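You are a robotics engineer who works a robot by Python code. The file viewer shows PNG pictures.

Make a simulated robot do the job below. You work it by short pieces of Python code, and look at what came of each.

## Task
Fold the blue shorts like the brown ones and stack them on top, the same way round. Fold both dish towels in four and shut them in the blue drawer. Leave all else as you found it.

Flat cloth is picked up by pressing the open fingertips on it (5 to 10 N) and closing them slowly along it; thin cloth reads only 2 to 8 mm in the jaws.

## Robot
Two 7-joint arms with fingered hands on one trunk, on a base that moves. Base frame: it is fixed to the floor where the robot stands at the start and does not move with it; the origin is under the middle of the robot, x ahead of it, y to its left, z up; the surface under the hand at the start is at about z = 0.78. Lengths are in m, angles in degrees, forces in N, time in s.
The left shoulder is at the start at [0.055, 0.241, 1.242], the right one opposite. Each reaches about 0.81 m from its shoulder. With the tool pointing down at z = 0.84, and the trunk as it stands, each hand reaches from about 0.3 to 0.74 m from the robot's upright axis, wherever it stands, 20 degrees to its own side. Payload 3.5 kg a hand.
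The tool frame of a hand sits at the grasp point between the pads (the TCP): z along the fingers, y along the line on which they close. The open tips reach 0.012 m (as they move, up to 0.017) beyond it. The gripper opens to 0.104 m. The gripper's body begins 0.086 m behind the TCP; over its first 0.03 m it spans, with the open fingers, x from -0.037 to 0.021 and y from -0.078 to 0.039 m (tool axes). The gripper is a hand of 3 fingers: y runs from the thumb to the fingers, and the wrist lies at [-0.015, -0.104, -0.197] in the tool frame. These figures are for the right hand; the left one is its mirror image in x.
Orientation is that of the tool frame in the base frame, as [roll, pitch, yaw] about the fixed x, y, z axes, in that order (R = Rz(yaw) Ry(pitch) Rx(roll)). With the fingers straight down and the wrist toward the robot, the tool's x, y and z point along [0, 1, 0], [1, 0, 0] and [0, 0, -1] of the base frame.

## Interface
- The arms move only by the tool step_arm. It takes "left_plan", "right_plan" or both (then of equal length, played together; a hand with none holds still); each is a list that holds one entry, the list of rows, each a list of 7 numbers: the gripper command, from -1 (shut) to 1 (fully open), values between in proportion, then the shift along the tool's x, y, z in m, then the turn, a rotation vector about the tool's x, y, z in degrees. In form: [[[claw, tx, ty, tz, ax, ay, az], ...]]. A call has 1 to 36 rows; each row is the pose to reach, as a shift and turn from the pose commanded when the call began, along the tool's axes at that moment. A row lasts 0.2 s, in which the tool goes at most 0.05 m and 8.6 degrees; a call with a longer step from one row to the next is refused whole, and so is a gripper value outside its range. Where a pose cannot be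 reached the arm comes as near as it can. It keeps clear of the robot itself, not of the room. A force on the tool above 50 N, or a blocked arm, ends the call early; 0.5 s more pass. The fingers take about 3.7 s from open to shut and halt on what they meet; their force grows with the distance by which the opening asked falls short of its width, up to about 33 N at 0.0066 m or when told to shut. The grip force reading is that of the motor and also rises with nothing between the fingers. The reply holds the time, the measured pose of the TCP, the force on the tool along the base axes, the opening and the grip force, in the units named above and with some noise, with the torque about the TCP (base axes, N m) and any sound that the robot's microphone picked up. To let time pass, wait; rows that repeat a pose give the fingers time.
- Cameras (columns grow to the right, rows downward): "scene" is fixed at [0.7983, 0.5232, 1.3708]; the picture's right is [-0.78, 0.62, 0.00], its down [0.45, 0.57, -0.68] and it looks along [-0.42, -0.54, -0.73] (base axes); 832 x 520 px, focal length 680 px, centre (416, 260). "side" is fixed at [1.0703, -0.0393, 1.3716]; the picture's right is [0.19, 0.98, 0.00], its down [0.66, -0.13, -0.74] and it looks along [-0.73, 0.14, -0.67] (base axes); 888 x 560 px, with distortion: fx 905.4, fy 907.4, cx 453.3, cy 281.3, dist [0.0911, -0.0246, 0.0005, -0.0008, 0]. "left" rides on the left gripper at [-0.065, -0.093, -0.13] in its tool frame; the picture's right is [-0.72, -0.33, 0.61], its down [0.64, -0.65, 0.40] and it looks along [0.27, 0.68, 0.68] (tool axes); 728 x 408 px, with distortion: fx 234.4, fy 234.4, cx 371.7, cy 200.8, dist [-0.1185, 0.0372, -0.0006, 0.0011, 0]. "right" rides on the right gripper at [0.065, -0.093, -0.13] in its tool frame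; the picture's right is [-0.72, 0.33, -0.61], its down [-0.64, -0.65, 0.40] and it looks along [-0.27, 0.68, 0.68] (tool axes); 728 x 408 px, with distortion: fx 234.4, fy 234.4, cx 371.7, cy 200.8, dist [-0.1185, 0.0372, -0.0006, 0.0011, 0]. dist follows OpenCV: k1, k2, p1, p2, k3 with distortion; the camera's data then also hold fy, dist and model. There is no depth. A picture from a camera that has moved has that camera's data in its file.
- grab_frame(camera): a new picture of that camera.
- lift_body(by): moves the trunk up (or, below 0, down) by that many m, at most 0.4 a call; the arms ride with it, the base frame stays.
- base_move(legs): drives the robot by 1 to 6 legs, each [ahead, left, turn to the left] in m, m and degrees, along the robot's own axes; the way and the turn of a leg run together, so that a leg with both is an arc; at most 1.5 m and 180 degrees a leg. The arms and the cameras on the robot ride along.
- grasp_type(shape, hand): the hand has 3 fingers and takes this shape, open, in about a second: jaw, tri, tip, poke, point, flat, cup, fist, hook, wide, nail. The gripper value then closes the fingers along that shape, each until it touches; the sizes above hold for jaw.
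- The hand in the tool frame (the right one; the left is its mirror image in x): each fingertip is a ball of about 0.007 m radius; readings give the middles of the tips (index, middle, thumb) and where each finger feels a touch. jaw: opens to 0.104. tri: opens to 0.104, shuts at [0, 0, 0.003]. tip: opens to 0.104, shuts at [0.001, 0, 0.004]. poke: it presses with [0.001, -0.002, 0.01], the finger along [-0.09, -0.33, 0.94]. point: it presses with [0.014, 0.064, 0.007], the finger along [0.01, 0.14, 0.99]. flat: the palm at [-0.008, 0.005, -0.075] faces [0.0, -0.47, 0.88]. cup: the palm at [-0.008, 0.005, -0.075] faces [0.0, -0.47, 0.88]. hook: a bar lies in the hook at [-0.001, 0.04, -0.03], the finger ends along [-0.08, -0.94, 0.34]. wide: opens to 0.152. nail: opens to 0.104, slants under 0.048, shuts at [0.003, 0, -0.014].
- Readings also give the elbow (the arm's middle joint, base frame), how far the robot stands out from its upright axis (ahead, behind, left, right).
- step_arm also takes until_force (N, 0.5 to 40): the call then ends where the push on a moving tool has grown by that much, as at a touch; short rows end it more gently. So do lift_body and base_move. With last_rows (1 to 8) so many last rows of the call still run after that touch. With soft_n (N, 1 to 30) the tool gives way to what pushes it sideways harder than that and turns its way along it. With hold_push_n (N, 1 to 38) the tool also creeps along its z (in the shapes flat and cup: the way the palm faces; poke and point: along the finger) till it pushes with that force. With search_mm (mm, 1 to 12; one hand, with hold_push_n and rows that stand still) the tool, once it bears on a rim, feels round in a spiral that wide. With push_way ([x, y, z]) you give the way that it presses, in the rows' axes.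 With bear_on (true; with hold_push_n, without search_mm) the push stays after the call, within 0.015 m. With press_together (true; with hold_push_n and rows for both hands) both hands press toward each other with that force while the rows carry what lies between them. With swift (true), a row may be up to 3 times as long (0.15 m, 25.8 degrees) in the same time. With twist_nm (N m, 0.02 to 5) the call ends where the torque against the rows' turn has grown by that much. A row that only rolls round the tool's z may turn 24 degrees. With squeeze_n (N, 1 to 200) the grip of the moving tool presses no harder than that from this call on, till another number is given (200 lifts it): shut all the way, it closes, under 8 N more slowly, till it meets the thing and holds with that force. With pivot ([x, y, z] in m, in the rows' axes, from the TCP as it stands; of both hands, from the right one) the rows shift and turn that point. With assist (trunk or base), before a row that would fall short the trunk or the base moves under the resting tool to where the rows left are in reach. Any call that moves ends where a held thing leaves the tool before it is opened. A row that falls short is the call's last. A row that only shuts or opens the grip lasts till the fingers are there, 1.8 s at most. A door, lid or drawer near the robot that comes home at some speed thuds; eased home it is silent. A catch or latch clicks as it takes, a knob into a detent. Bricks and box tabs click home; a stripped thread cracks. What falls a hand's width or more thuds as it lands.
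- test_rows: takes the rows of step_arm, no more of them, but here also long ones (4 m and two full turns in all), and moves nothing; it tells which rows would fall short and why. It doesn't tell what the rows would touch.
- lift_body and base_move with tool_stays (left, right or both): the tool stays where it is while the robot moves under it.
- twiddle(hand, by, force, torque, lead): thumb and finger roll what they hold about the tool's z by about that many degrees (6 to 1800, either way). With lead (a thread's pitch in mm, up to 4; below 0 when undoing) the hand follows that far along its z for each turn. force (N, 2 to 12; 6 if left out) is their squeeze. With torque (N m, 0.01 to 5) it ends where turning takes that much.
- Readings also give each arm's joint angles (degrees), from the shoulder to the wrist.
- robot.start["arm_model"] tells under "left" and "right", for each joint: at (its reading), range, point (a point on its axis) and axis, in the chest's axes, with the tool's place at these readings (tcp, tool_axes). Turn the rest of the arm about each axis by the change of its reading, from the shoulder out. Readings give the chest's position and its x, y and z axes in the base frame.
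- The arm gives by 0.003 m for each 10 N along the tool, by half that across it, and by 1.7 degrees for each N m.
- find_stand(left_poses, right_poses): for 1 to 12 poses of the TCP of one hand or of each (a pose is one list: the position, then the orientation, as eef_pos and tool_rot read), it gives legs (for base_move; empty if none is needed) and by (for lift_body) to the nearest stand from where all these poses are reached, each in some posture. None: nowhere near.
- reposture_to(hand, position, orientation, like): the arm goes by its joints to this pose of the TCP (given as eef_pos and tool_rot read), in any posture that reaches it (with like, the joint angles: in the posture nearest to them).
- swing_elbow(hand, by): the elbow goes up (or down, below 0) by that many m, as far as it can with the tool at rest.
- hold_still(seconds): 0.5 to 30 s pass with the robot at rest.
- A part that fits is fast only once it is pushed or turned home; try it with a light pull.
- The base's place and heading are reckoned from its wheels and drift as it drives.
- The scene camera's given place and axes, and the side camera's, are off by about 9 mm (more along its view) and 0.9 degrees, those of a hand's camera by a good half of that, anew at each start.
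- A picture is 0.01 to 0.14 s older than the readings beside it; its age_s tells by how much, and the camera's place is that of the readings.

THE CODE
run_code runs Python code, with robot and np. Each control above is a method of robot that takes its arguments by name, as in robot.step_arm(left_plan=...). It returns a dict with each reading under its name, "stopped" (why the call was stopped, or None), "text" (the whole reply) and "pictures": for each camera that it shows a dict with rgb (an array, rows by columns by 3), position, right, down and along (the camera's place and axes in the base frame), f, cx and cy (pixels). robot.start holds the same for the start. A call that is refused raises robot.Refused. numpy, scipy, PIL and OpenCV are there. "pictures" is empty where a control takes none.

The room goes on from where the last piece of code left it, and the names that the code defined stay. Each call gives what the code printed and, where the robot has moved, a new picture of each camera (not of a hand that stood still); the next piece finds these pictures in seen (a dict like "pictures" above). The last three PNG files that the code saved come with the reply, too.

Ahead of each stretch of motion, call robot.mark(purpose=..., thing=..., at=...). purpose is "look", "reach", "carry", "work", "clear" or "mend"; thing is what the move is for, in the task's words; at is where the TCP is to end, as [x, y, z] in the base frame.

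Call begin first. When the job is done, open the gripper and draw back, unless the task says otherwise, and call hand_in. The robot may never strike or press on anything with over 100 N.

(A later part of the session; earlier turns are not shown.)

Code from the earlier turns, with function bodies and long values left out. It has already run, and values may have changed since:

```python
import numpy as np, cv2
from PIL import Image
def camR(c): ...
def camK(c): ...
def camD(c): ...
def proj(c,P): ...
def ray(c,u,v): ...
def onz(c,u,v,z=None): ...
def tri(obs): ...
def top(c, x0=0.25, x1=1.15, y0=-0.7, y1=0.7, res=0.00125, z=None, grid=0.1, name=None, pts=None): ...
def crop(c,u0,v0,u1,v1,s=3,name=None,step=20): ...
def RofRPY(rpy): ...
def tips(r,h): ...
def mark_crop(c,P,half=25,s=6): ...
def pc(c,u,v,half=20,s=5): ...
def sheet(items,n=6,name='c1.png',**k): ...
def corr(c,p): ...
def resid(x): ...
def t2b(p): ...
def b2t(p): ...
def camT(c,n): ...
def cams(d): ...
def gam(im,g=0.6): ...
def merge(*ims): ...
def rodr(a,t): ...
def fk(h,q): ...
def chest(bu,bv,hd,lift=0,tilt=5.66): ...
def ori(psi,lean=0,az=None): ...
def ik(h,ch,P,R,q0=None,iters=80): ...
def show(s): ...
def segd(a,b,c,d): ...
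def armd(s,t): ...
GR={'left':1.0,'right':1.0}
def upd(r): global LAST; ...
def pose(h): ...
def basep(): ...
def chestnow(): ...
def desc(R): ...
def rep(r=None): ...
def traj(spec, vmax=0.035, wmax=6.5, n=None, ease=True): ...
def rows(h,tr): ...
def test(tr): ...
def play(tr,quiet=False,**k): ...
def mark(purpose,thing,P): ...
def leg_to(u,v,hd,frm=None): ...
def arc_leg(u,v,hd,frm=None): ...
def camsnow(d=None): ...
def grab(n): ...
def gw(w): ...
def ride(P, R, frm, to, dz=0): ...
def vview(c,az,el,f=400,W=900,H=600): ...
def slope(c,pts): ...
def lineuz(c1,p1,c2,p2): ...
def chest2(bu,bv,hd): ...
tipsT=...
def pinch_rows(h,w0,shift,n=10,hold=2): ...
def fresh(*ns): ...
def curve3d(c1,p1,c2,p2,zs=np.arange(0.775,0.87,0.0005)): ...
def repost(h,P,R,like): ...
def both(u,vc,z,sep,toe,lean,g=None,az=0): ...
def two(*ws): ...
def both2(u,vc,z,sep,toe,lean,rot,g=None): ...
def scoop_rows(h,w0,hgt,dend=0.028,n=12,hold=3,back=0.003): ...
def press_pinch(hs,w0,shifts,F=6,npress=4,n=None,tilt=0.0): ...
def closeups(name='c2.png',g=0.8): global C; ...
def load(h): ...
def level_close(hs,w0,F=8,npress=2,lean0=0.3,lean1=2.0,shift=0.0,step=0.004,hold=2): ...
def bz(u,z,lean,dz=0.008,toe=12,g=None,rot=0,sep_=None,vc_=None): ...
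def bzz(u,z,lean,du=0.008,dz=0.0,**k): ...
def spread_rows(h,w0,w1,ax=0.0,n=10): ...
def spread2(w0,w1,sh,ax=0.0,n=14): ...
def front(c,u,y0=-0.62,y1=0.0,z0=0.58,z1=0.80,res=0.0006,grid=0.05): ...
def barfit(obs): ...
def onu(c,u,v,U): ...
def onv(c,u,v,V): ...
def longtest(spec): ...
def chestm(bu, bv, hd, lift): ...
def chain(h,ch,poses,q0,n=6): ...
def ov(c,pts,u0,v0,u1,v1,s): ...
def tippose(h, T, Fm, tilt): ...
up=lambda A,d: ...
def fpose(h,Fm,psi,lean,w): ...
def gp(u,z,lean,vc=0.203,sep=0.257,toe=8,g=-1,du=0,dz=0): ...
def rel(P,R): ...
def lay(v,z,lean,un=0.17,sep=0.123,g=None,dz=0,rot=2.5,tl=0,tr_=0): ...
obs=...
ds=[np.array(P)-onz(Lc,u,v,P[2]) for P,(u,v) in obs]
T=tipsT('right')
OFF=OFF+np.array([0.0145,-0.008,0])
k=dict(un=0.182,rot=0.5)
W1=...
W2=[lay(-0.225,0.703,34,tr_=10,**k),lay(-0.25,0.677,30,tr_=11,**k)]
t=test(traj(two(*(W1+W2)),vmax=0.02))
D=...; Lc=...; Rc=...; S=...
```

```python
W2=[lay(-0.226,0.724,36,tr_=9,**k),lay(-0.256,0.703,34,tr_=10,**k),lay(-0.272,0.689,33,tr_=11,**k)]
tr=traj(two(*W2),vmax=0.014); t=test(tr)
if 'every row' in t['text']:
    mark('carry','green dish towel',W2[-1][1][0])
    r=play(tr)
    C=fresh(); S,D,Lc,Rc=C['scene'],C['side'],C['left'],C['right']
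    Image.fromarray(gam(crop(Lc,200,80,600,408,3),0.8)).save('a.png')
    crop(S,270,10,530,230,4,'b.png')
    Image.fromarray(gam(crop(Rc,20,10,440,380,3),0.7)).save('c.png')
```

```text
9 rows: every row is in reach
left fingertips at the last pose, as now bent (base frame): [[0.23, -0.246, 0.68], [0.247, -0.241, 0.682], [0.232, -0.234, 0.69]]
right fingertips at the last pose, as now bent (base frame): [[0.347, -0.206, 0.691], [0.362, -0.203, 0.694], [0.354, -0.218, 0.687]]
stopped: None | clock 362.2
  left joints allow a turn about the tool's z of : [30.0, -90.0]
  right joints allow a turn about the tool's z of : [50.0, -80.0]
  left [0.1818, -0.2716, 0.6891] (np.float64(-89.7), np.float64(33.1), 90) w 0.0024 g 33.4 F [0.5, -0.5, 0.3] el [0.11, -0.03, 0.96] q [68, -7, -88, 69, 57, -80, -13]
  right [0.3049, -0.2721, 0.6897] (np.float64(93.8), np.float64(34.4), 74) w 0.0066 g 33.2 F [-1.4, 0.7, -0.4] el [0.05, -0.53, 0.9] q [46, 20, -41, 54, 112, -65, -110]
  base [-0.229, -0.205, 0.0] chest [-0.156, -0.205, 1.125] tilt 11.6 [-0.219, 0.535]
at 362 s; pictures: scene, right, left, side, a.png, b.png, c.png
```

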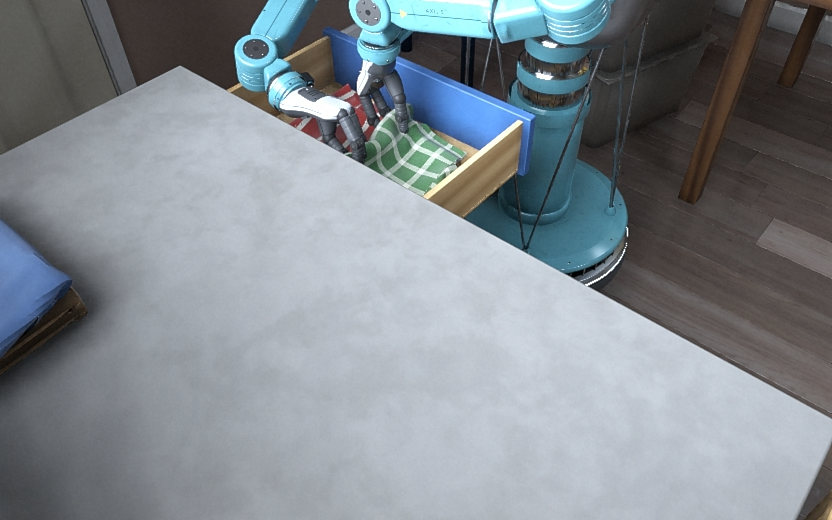

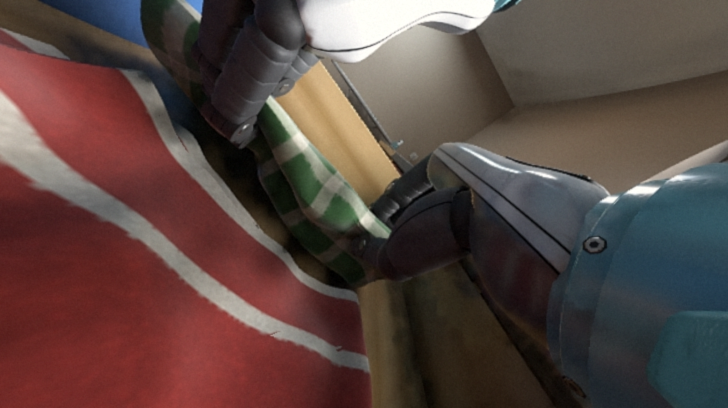

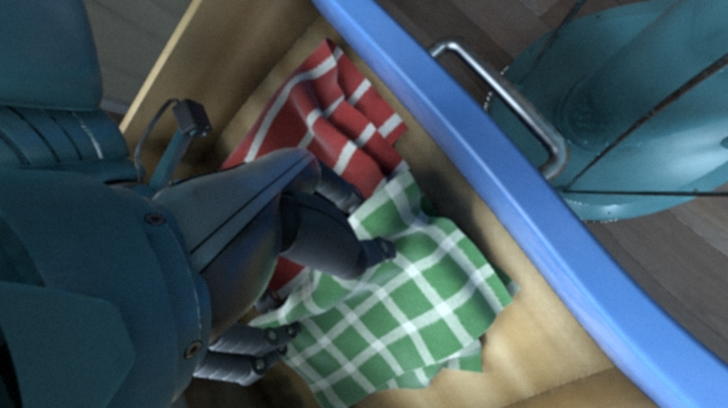

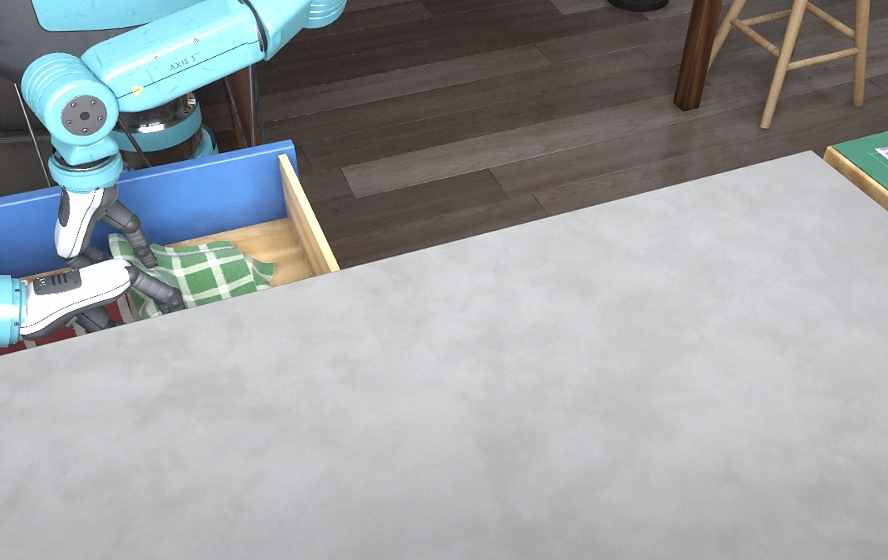

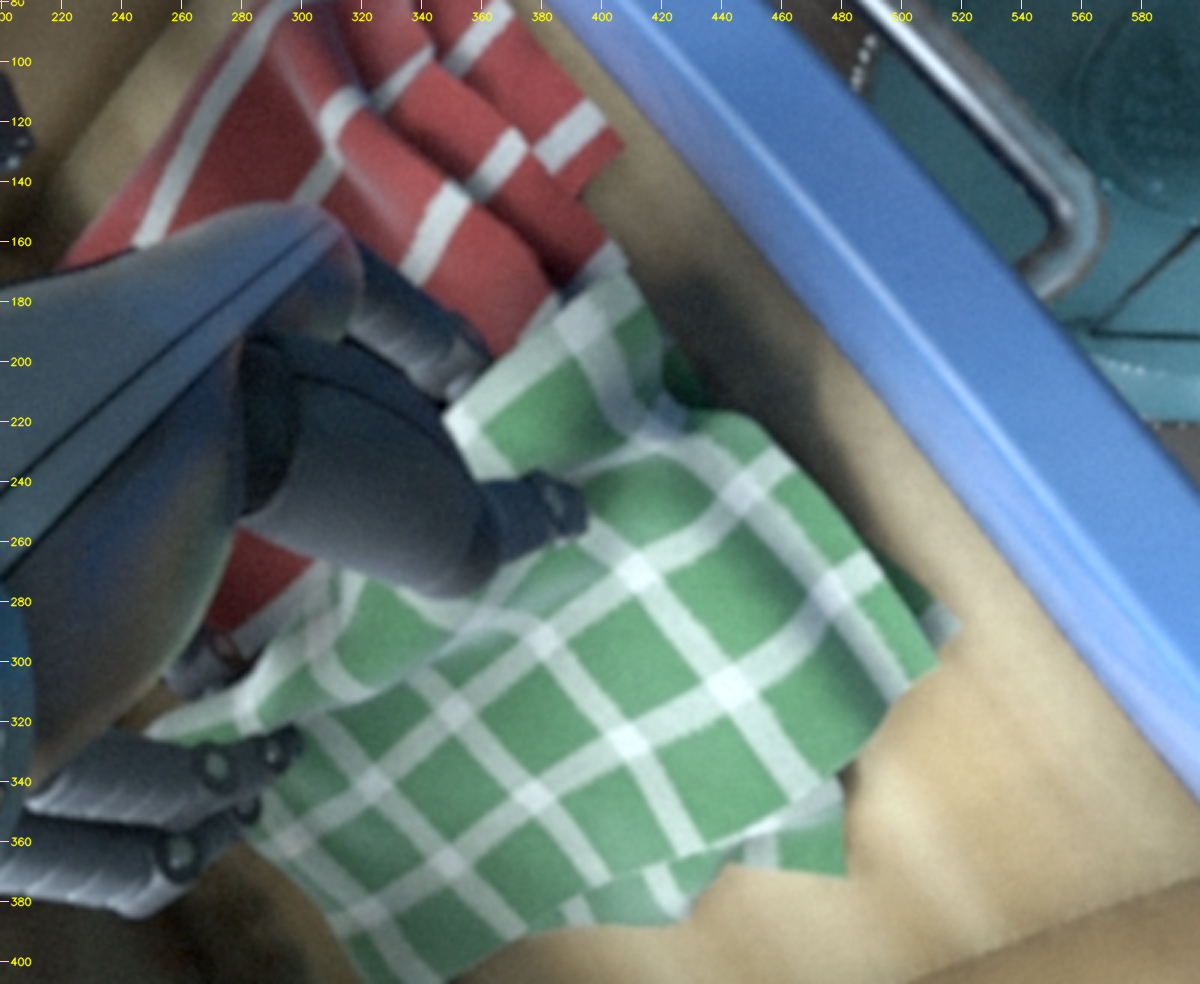

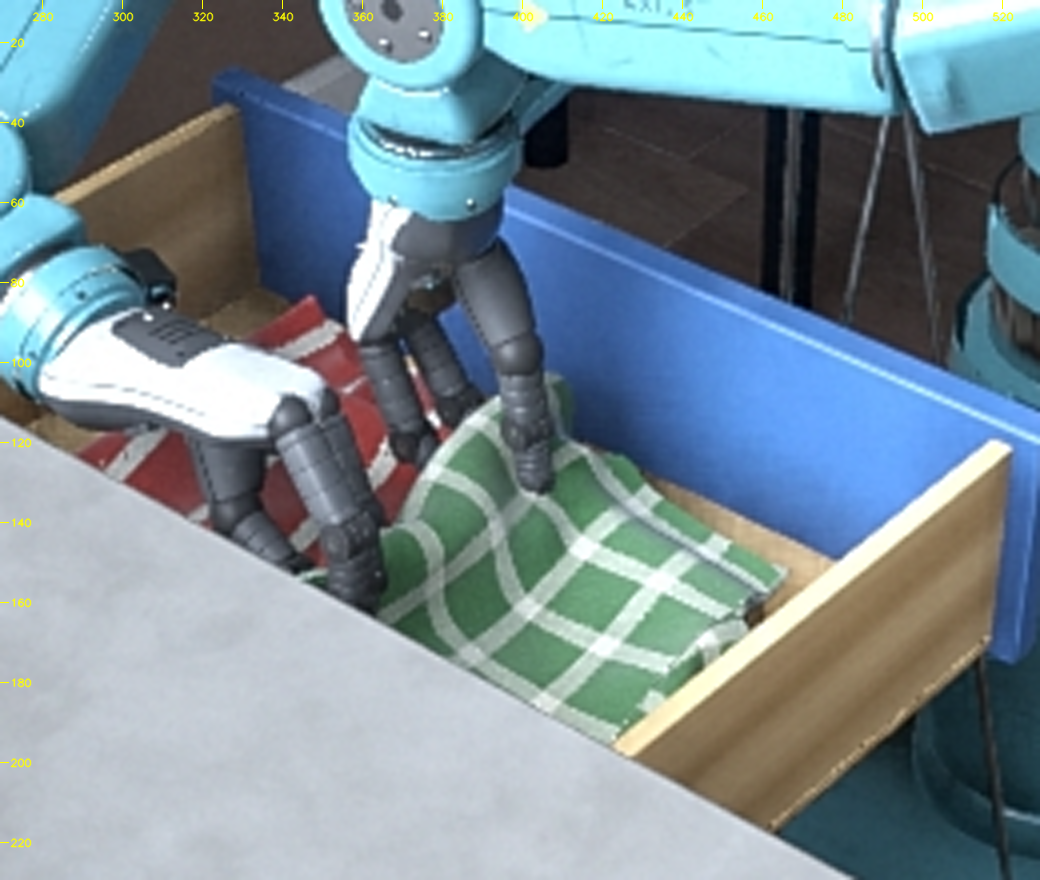

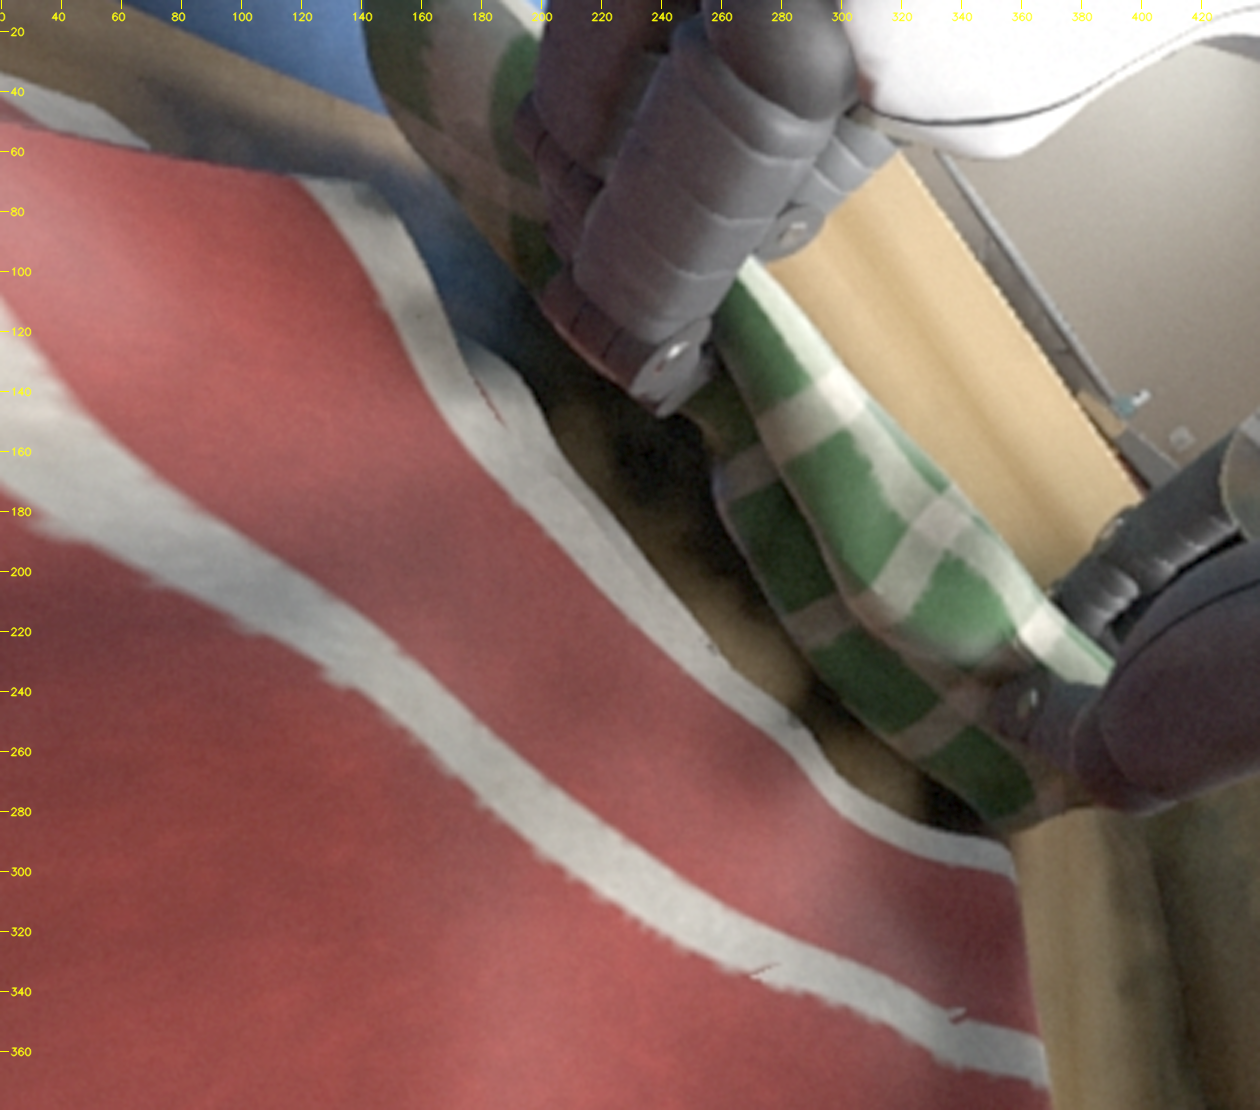

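```python
pl,Rl=pose('left'); pr,Rr=pose('right')
y=np.array([0,np.cos(np.radians(33)),np.sin(np.radians(33))])
ws=(0.010,0.017,0.023,0.029,0.034)
seq={'left':[(pl+y*(w-0.003)*0.42,Rl,gw(w)) for w in ws],'right':[(pr+y*(w-0.006)*0.42,Rr,gw(w)) for w in ws]}
sw=[(-0.004,0.003),(-0.012,0.007),(-0.023,0.011),(-0.035,0.015),(-0.046,0.02),(-0.056,0.029),(-0.062,0.043),(-0.064,0.06)]
for h in seq:
    P,R,g=seq[h][-1]
    seq[h]+=[(P+[0,dv,dz],R,g) for dv,dz in sw]
t=test(seq)
if 'every row' in t['text']:
    mark('clear','green dish towel',seq['right'][-1][0])
    r=play(seq)
    C=fresh(); S,D,Lc,Rc=C['scene'],C['side'],C['left'],C['right']
    Image.fromarray(gam(crop(Lc,200,80,640,408,3),0.8)).save('a.png')
    crop(S,270,10,530,230,4,'b.png')
    crop(D,0,180,340,360,4,'c.png')
```

```text
13 rows: every row is in reach
left fingertips at the last pose, as now bent (base frame): [[0.241, -0.298, 0.747], [0.257, -0.293, 0.749], [0.243, -0.286, 0.757]]
right fingertips at the last pose, as now bent (base frame): [[0.357, -0.259, 0.758], [0.373, -0.256, 0.761], [0.365, -0.271, 0.753]]
stopped: None | clock 365.8
  left joints allow a turn about the tool's z of : [20.0, -70.0]
  right joints allow a turn about the tool's z of : [50.0, -100.0]
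  left [0.1826, -0.3251, 0.756] (np.float64(-89.7), np.float64(33.1), 90) w 0.0336 g 0.1 F [-0.0, -1.0, -0.1] el [0.11, -0.08, 1.0] q [74, -17, -84, 62, 61, -86, -12]
  right [0.3049, -0.3261, 0.7563] (np.float64(93.9), np.float64(34.4), 74) w 0.0297 g 0.1 F [-0.9, 0.9, -0.7] el [0.03, -0.59, 0.91] q [46, 31, -37, 69, 113, -69, -99]
  base [-0.229, -0.205, 0.0] chest [-0.156, -0.205, 1.125] tilt 11.6 [-0.219, 0.535]
at 366 s; pictures: scene, right, left, side, a.png, b.png, c.png
```

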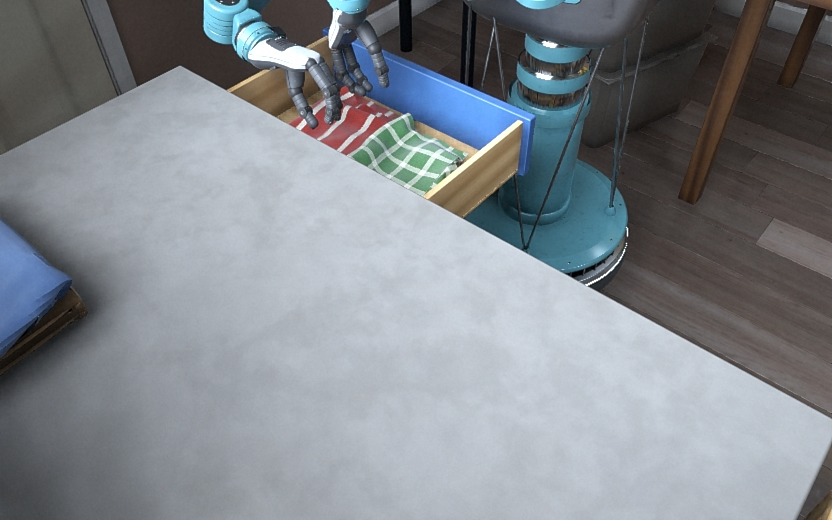

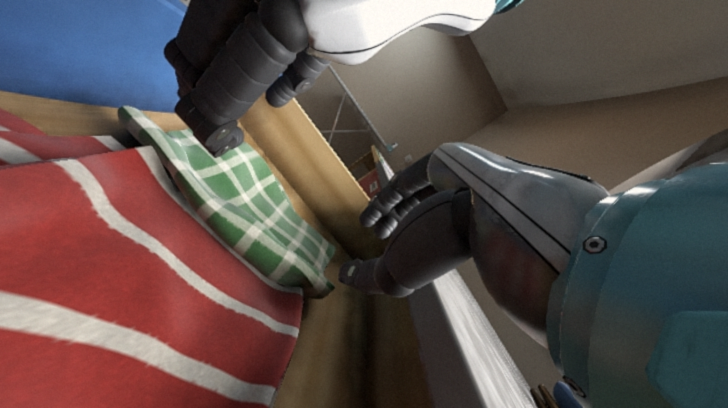

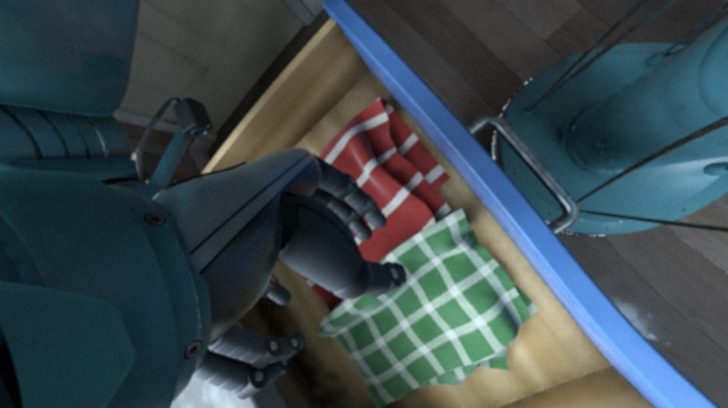

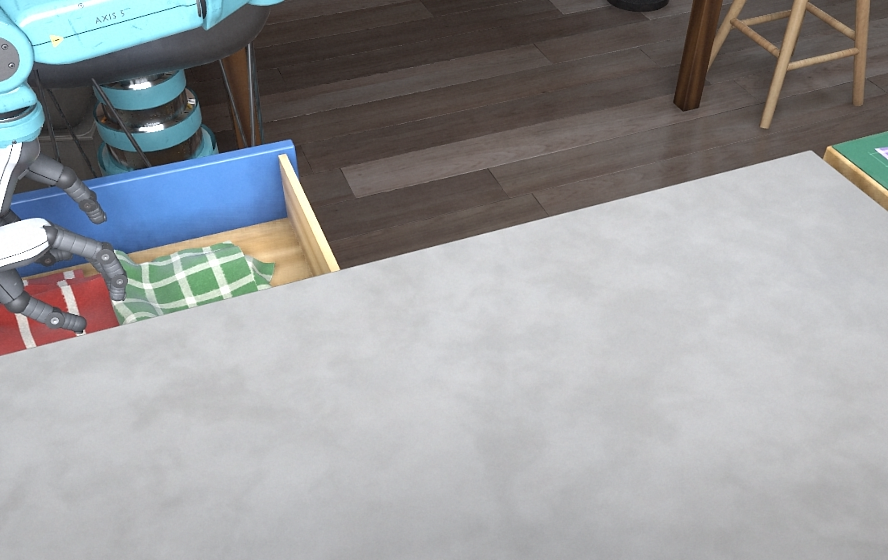

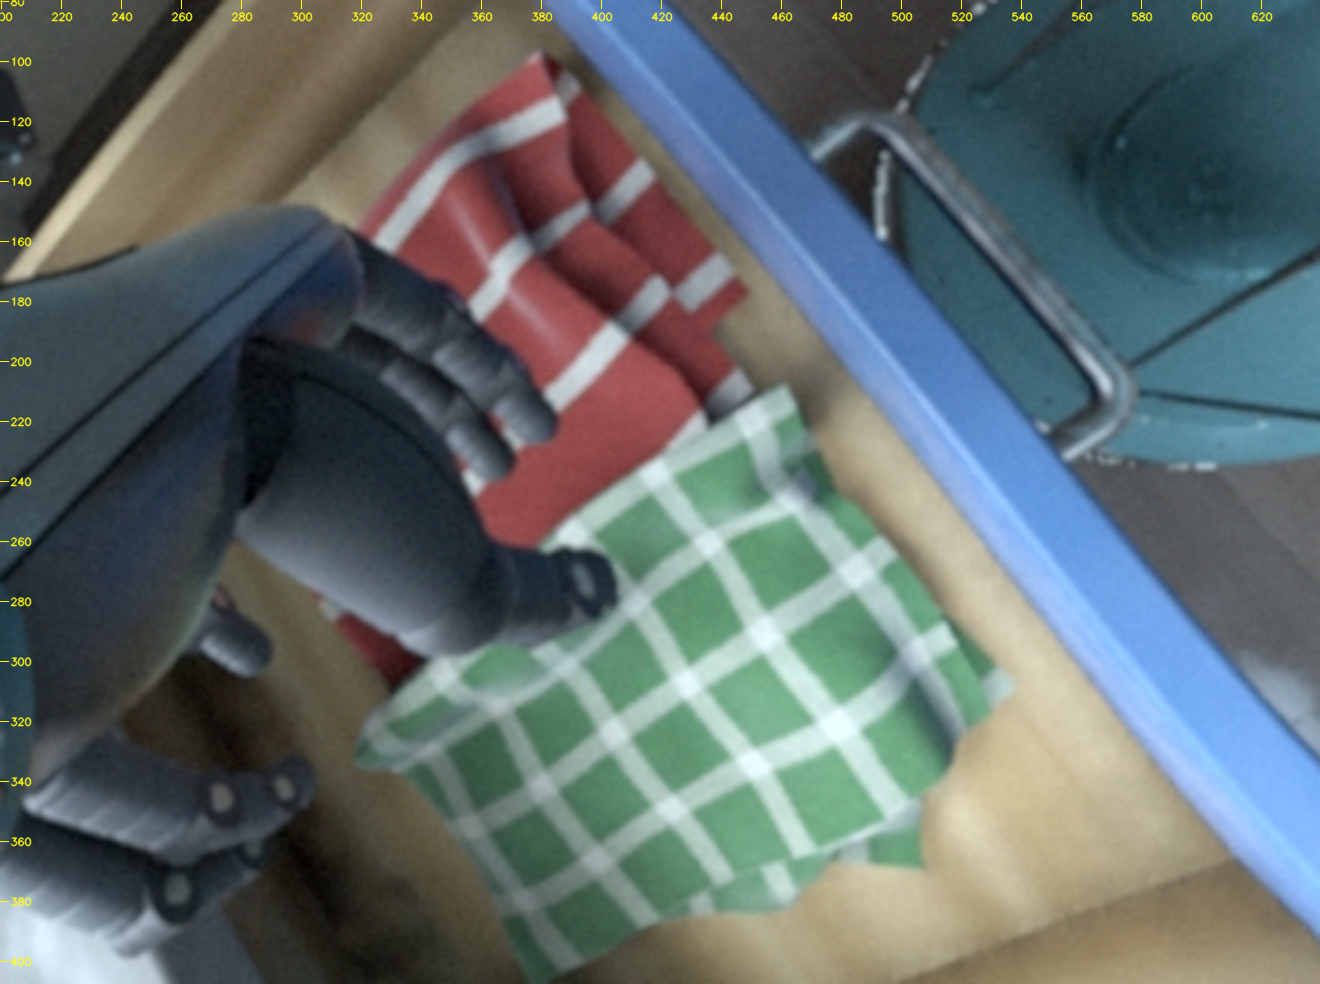

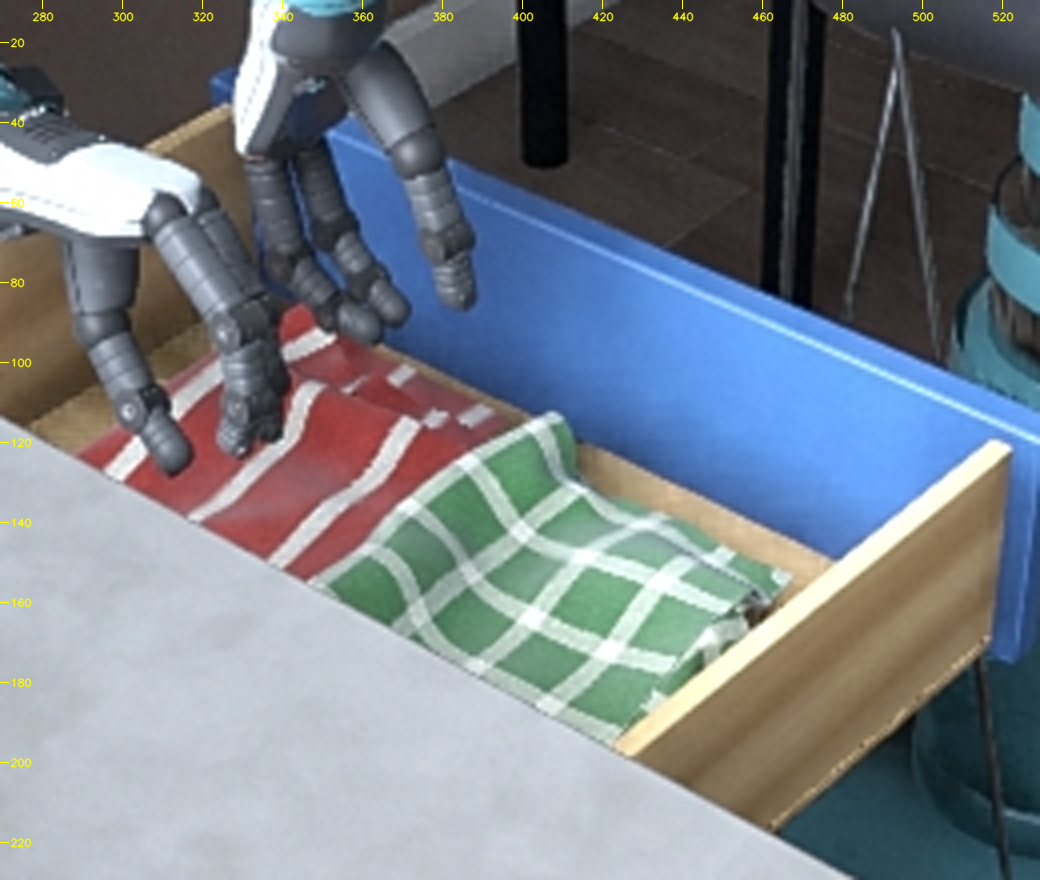

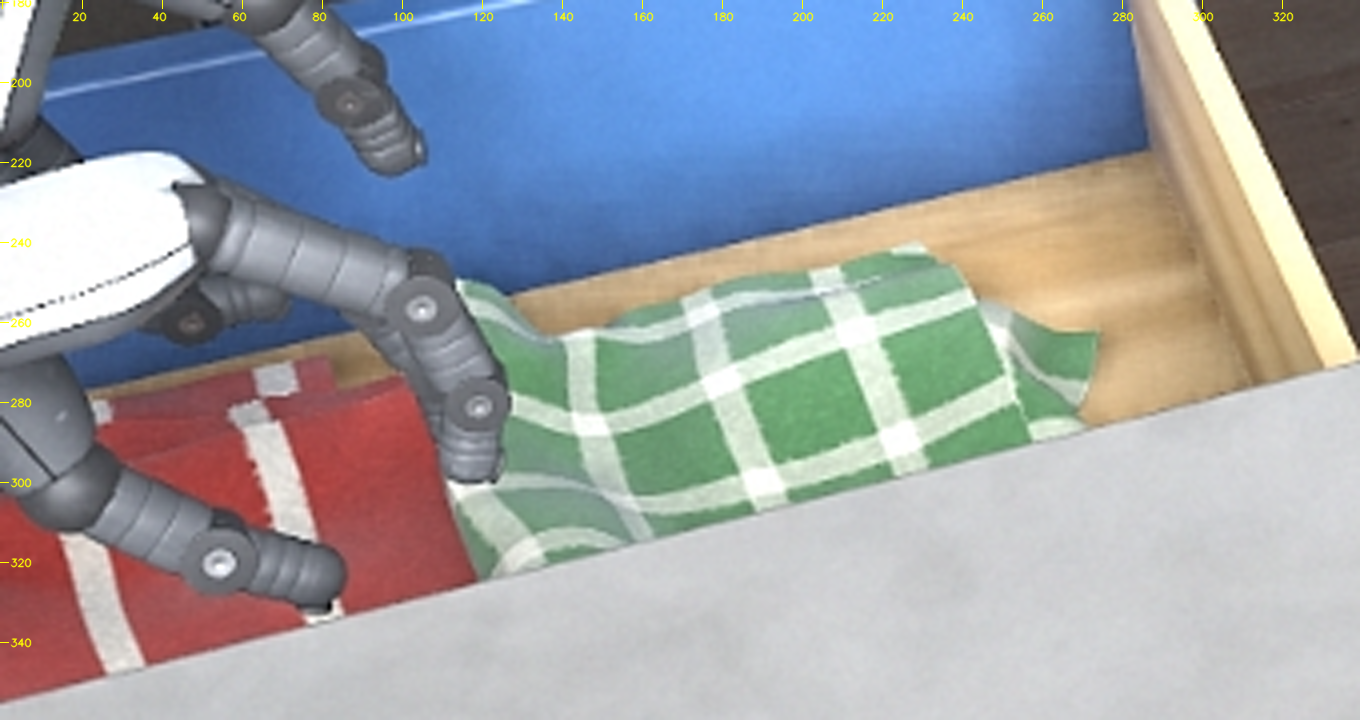

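```python
mark('reach','blue drawer handle',(0.048,-0.31,0.68))
r=upd(robot.lift_body(by=0.10)); rep(r)
if not r['stopped']:
    r=upd(robot.base_move(legs=[arc_leg(-0.255,-0.108,0)])); rep(r)
C=fresh(); S,D,Lc,Rc=C['scene'],C['side'],C['left'],C['right']; CF=C
a=top(Lc,0.07,0.42,-0.55,-0.06,0.0006,0.66,0.05); b=top(S,0.07,0.42,-0.55,-0.06,0.0006,0.66,0.05)
Image.fromarray(gam(np.hstack([a,b]),0.8)).save('a.png')
Image.fromarray(gam(crop(Lc,250,20,640,408,3),0.8)).save('b.png')
Image.fromarray(gam(crop(Rc,0,60,440,408,3),0.8)).save('c.png')
```

```text
stopped: None | clock 367.6
  left [0.1827, -0.3246, 0.8552] (np.float64(-89.7), np.float64(33.1), 90) w 0.0336 g 0.0 F [0.4, -0.8, 0.3] el [0.06, -0.1, 1.08] q [61, -22, -66, 52, 43, -91, -26]
  right [0.3054, -0.3258, 0.8551] (np.float64(94.0), np.float64(34.2), 74) w 0.0297 g 0.1 F [-0.9, 0.7, -0.2] el [0.02, -0.53, 1.0] q [42, 17, -16, 56, 93, -83, -101]
  base [-0.229, -0.205, 0.0] chest [-0.188, -0.205, 1.226] tilt 6.5 [-0.319, 0.435]
stopped: None | clock 369.0
  left [0.1562, -0.2271, 0.856] (np.float64(-89.7), np.float64(33.1), 90) w 0.0336 g 0.0 F [0.2, -1.1, -0.1] el [0.03, -0.0, 1.08] q [61, -22, -66, 52, 43, -91, -25]
  right [0.2786, -0.2285, 0.8557] (np.float64(94.0), np.float64(34.3), 74) w 0.03 g 0.1 F [-0.5, 0.9, -0.3] el [-0.0, -0.43, 1.0] q [42, 17, -16, 56, 93, -83, -101]
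  base [-0.256, -0.11, -0.4] chest [-0.214, -0.108, 1.226] tilt 6.4 [-0.32, 0.434]
at 369 s; pictures: scene, right, left, side, a.png, b.png, c.png
```

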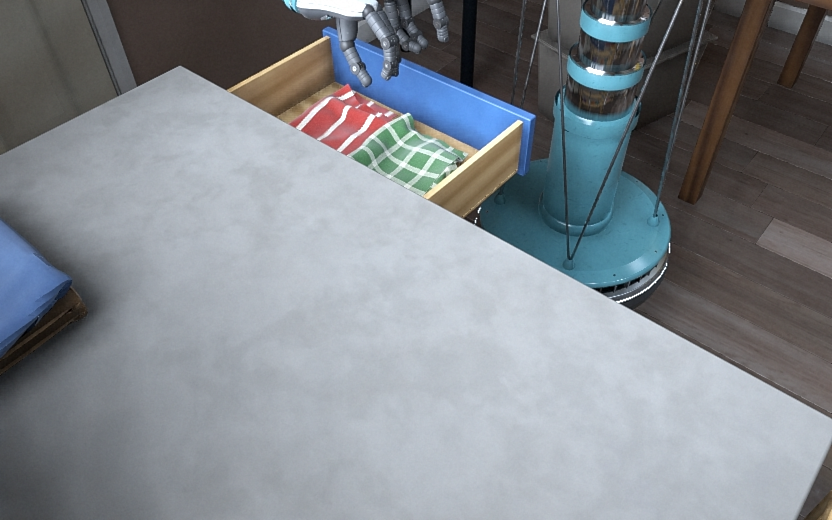

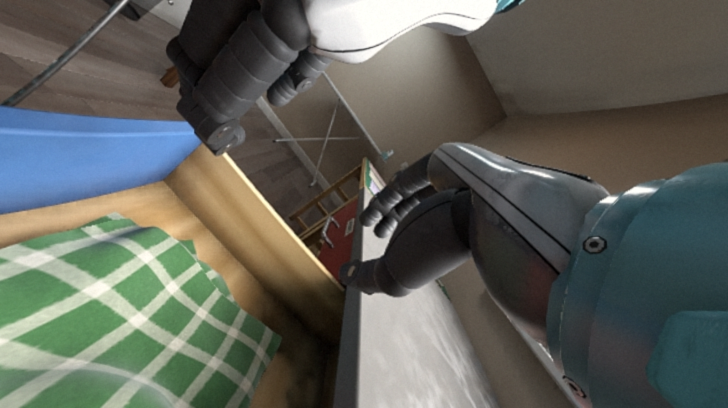

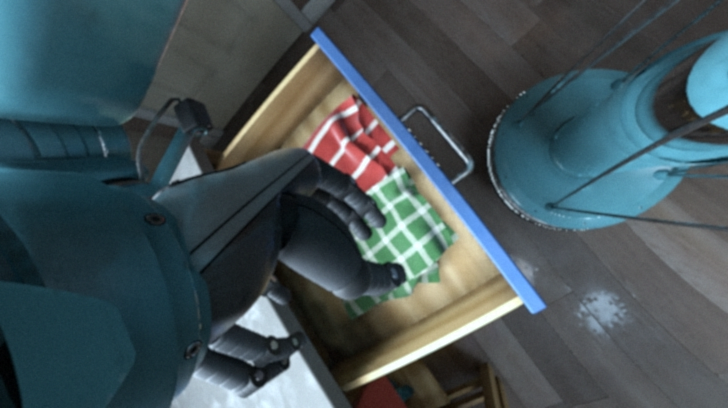

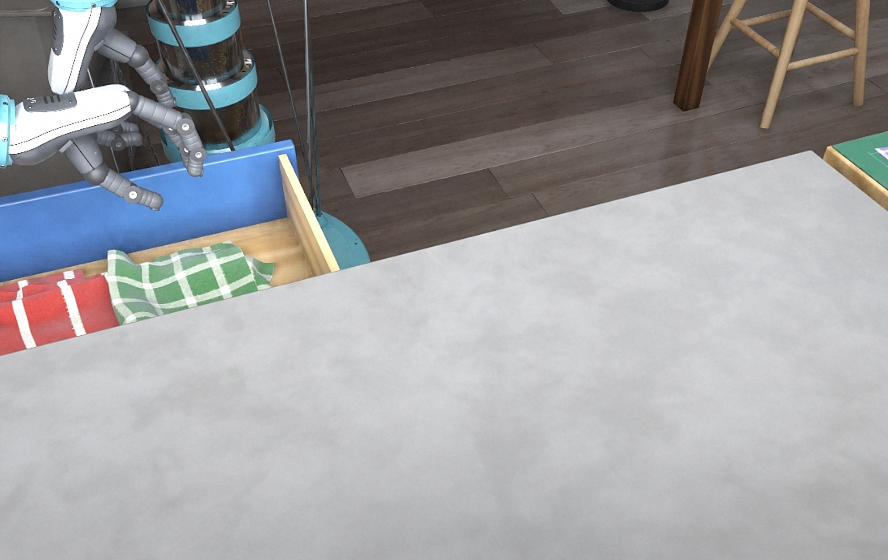

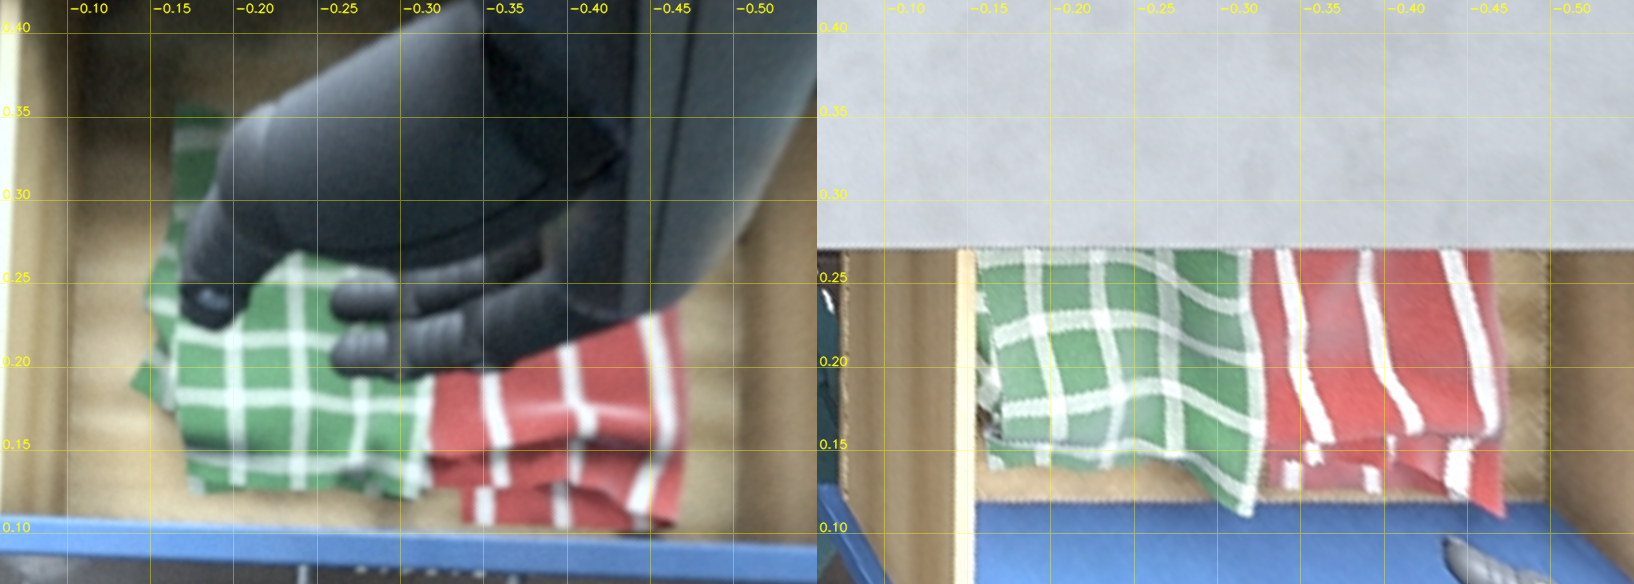

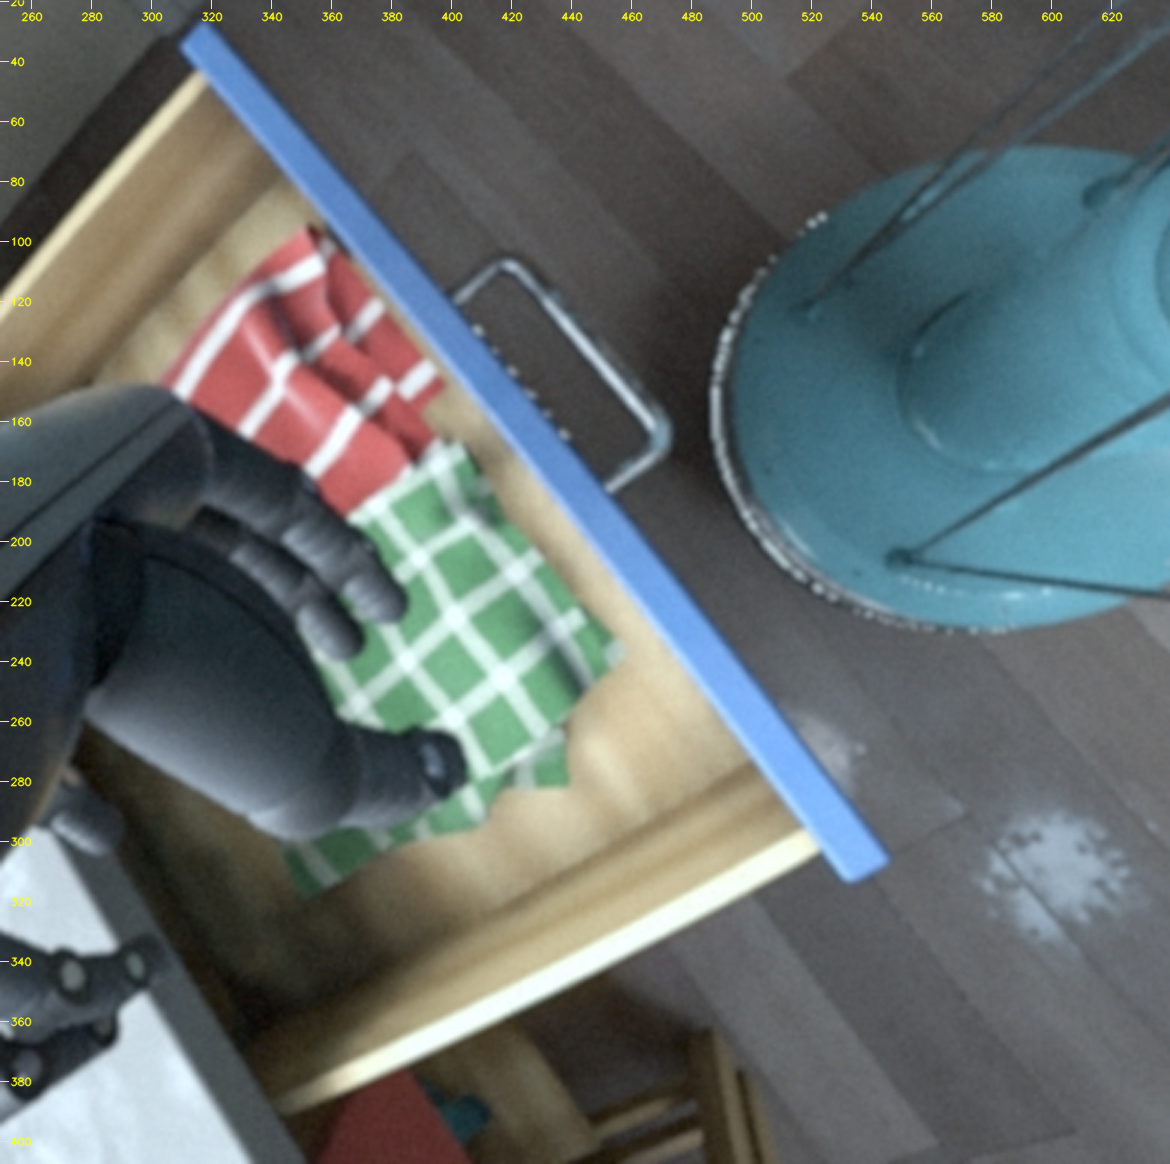

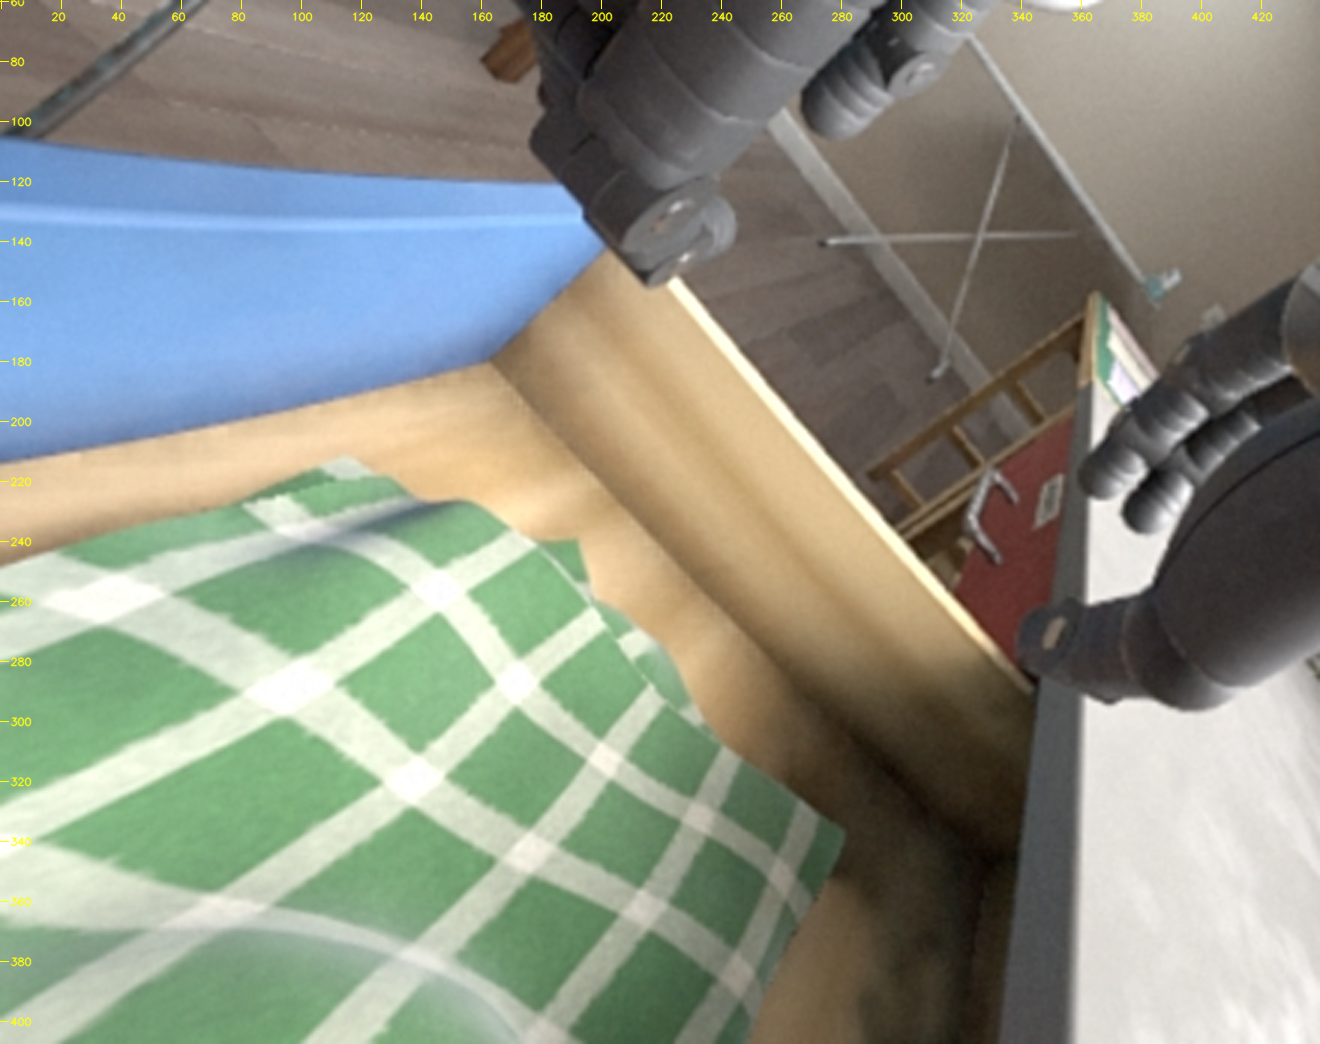

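```python
print(OFF, GR)
print(pose('left'), pose('right'), basep())
```

```text
[0.00073309 0.0088982  0.        ] {'left': -0.34615384615384603, 'right': -0.34615384615384603}
(array([ 0.15619668, -0.22713469,  0.856     ]), array([[ 0.99998477,  0.00533938, -0.0013973 ],
       [ 0.00523596, -0.83770224,  0.54610213],
       [ 0.00174533, -0.54610113, -0.83771744]])) (array([ 0.27858903, -0.22846245,  0.8557    ]), array([[-0.98121943, -0.1142811 ,  0.1553971 ],
       [-0.01198845,  0.84017731,  0.54217927],
       [-0.19252197,  0.53013386, -0.82576836]])) (np.float64(-0.25559390675410687), np.float64(-0.10988298398802782), -0.40000000000000036)
at 369 s; pictures: none, as the robot has not moved
```

```python
CF=fresh()
for n in ('side','left','right'):
    crop(CF[n],0,0,CF[n]['rgb'].shape[1],CF[n]['rgb'].shape[0],1 if n=='side' else 2,n+'.png',step=50)
rep()
```

```text
left [0.1562, -0.2271, 0.856] (np.float64(-89.7), np.float64(33.1), 90) w 0.0336 g 0.0 F [0.2, -1.1, -0.1] el [0.03, -0.0, 1.08] q [61, -22, -66, 52, 43, -91, -25]
  right [0.2786, -0.2285, 0.8557] (np.float64(94.0), np.float64(34.3), 74) w 0.03 g 0.1 F [-0.5, 0.9, -0.3] el [-0.0, -0.43, 1.0] q [42, 17, -16, 56, 93, -83, -101]
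  base [-0.256, -0.11, -0.4] chest [-0.214, -0.108, 1.226] tilt 6.4 [-0.32, 0.434]
at 369 s; pictures: side.png, left.png, right.png
```

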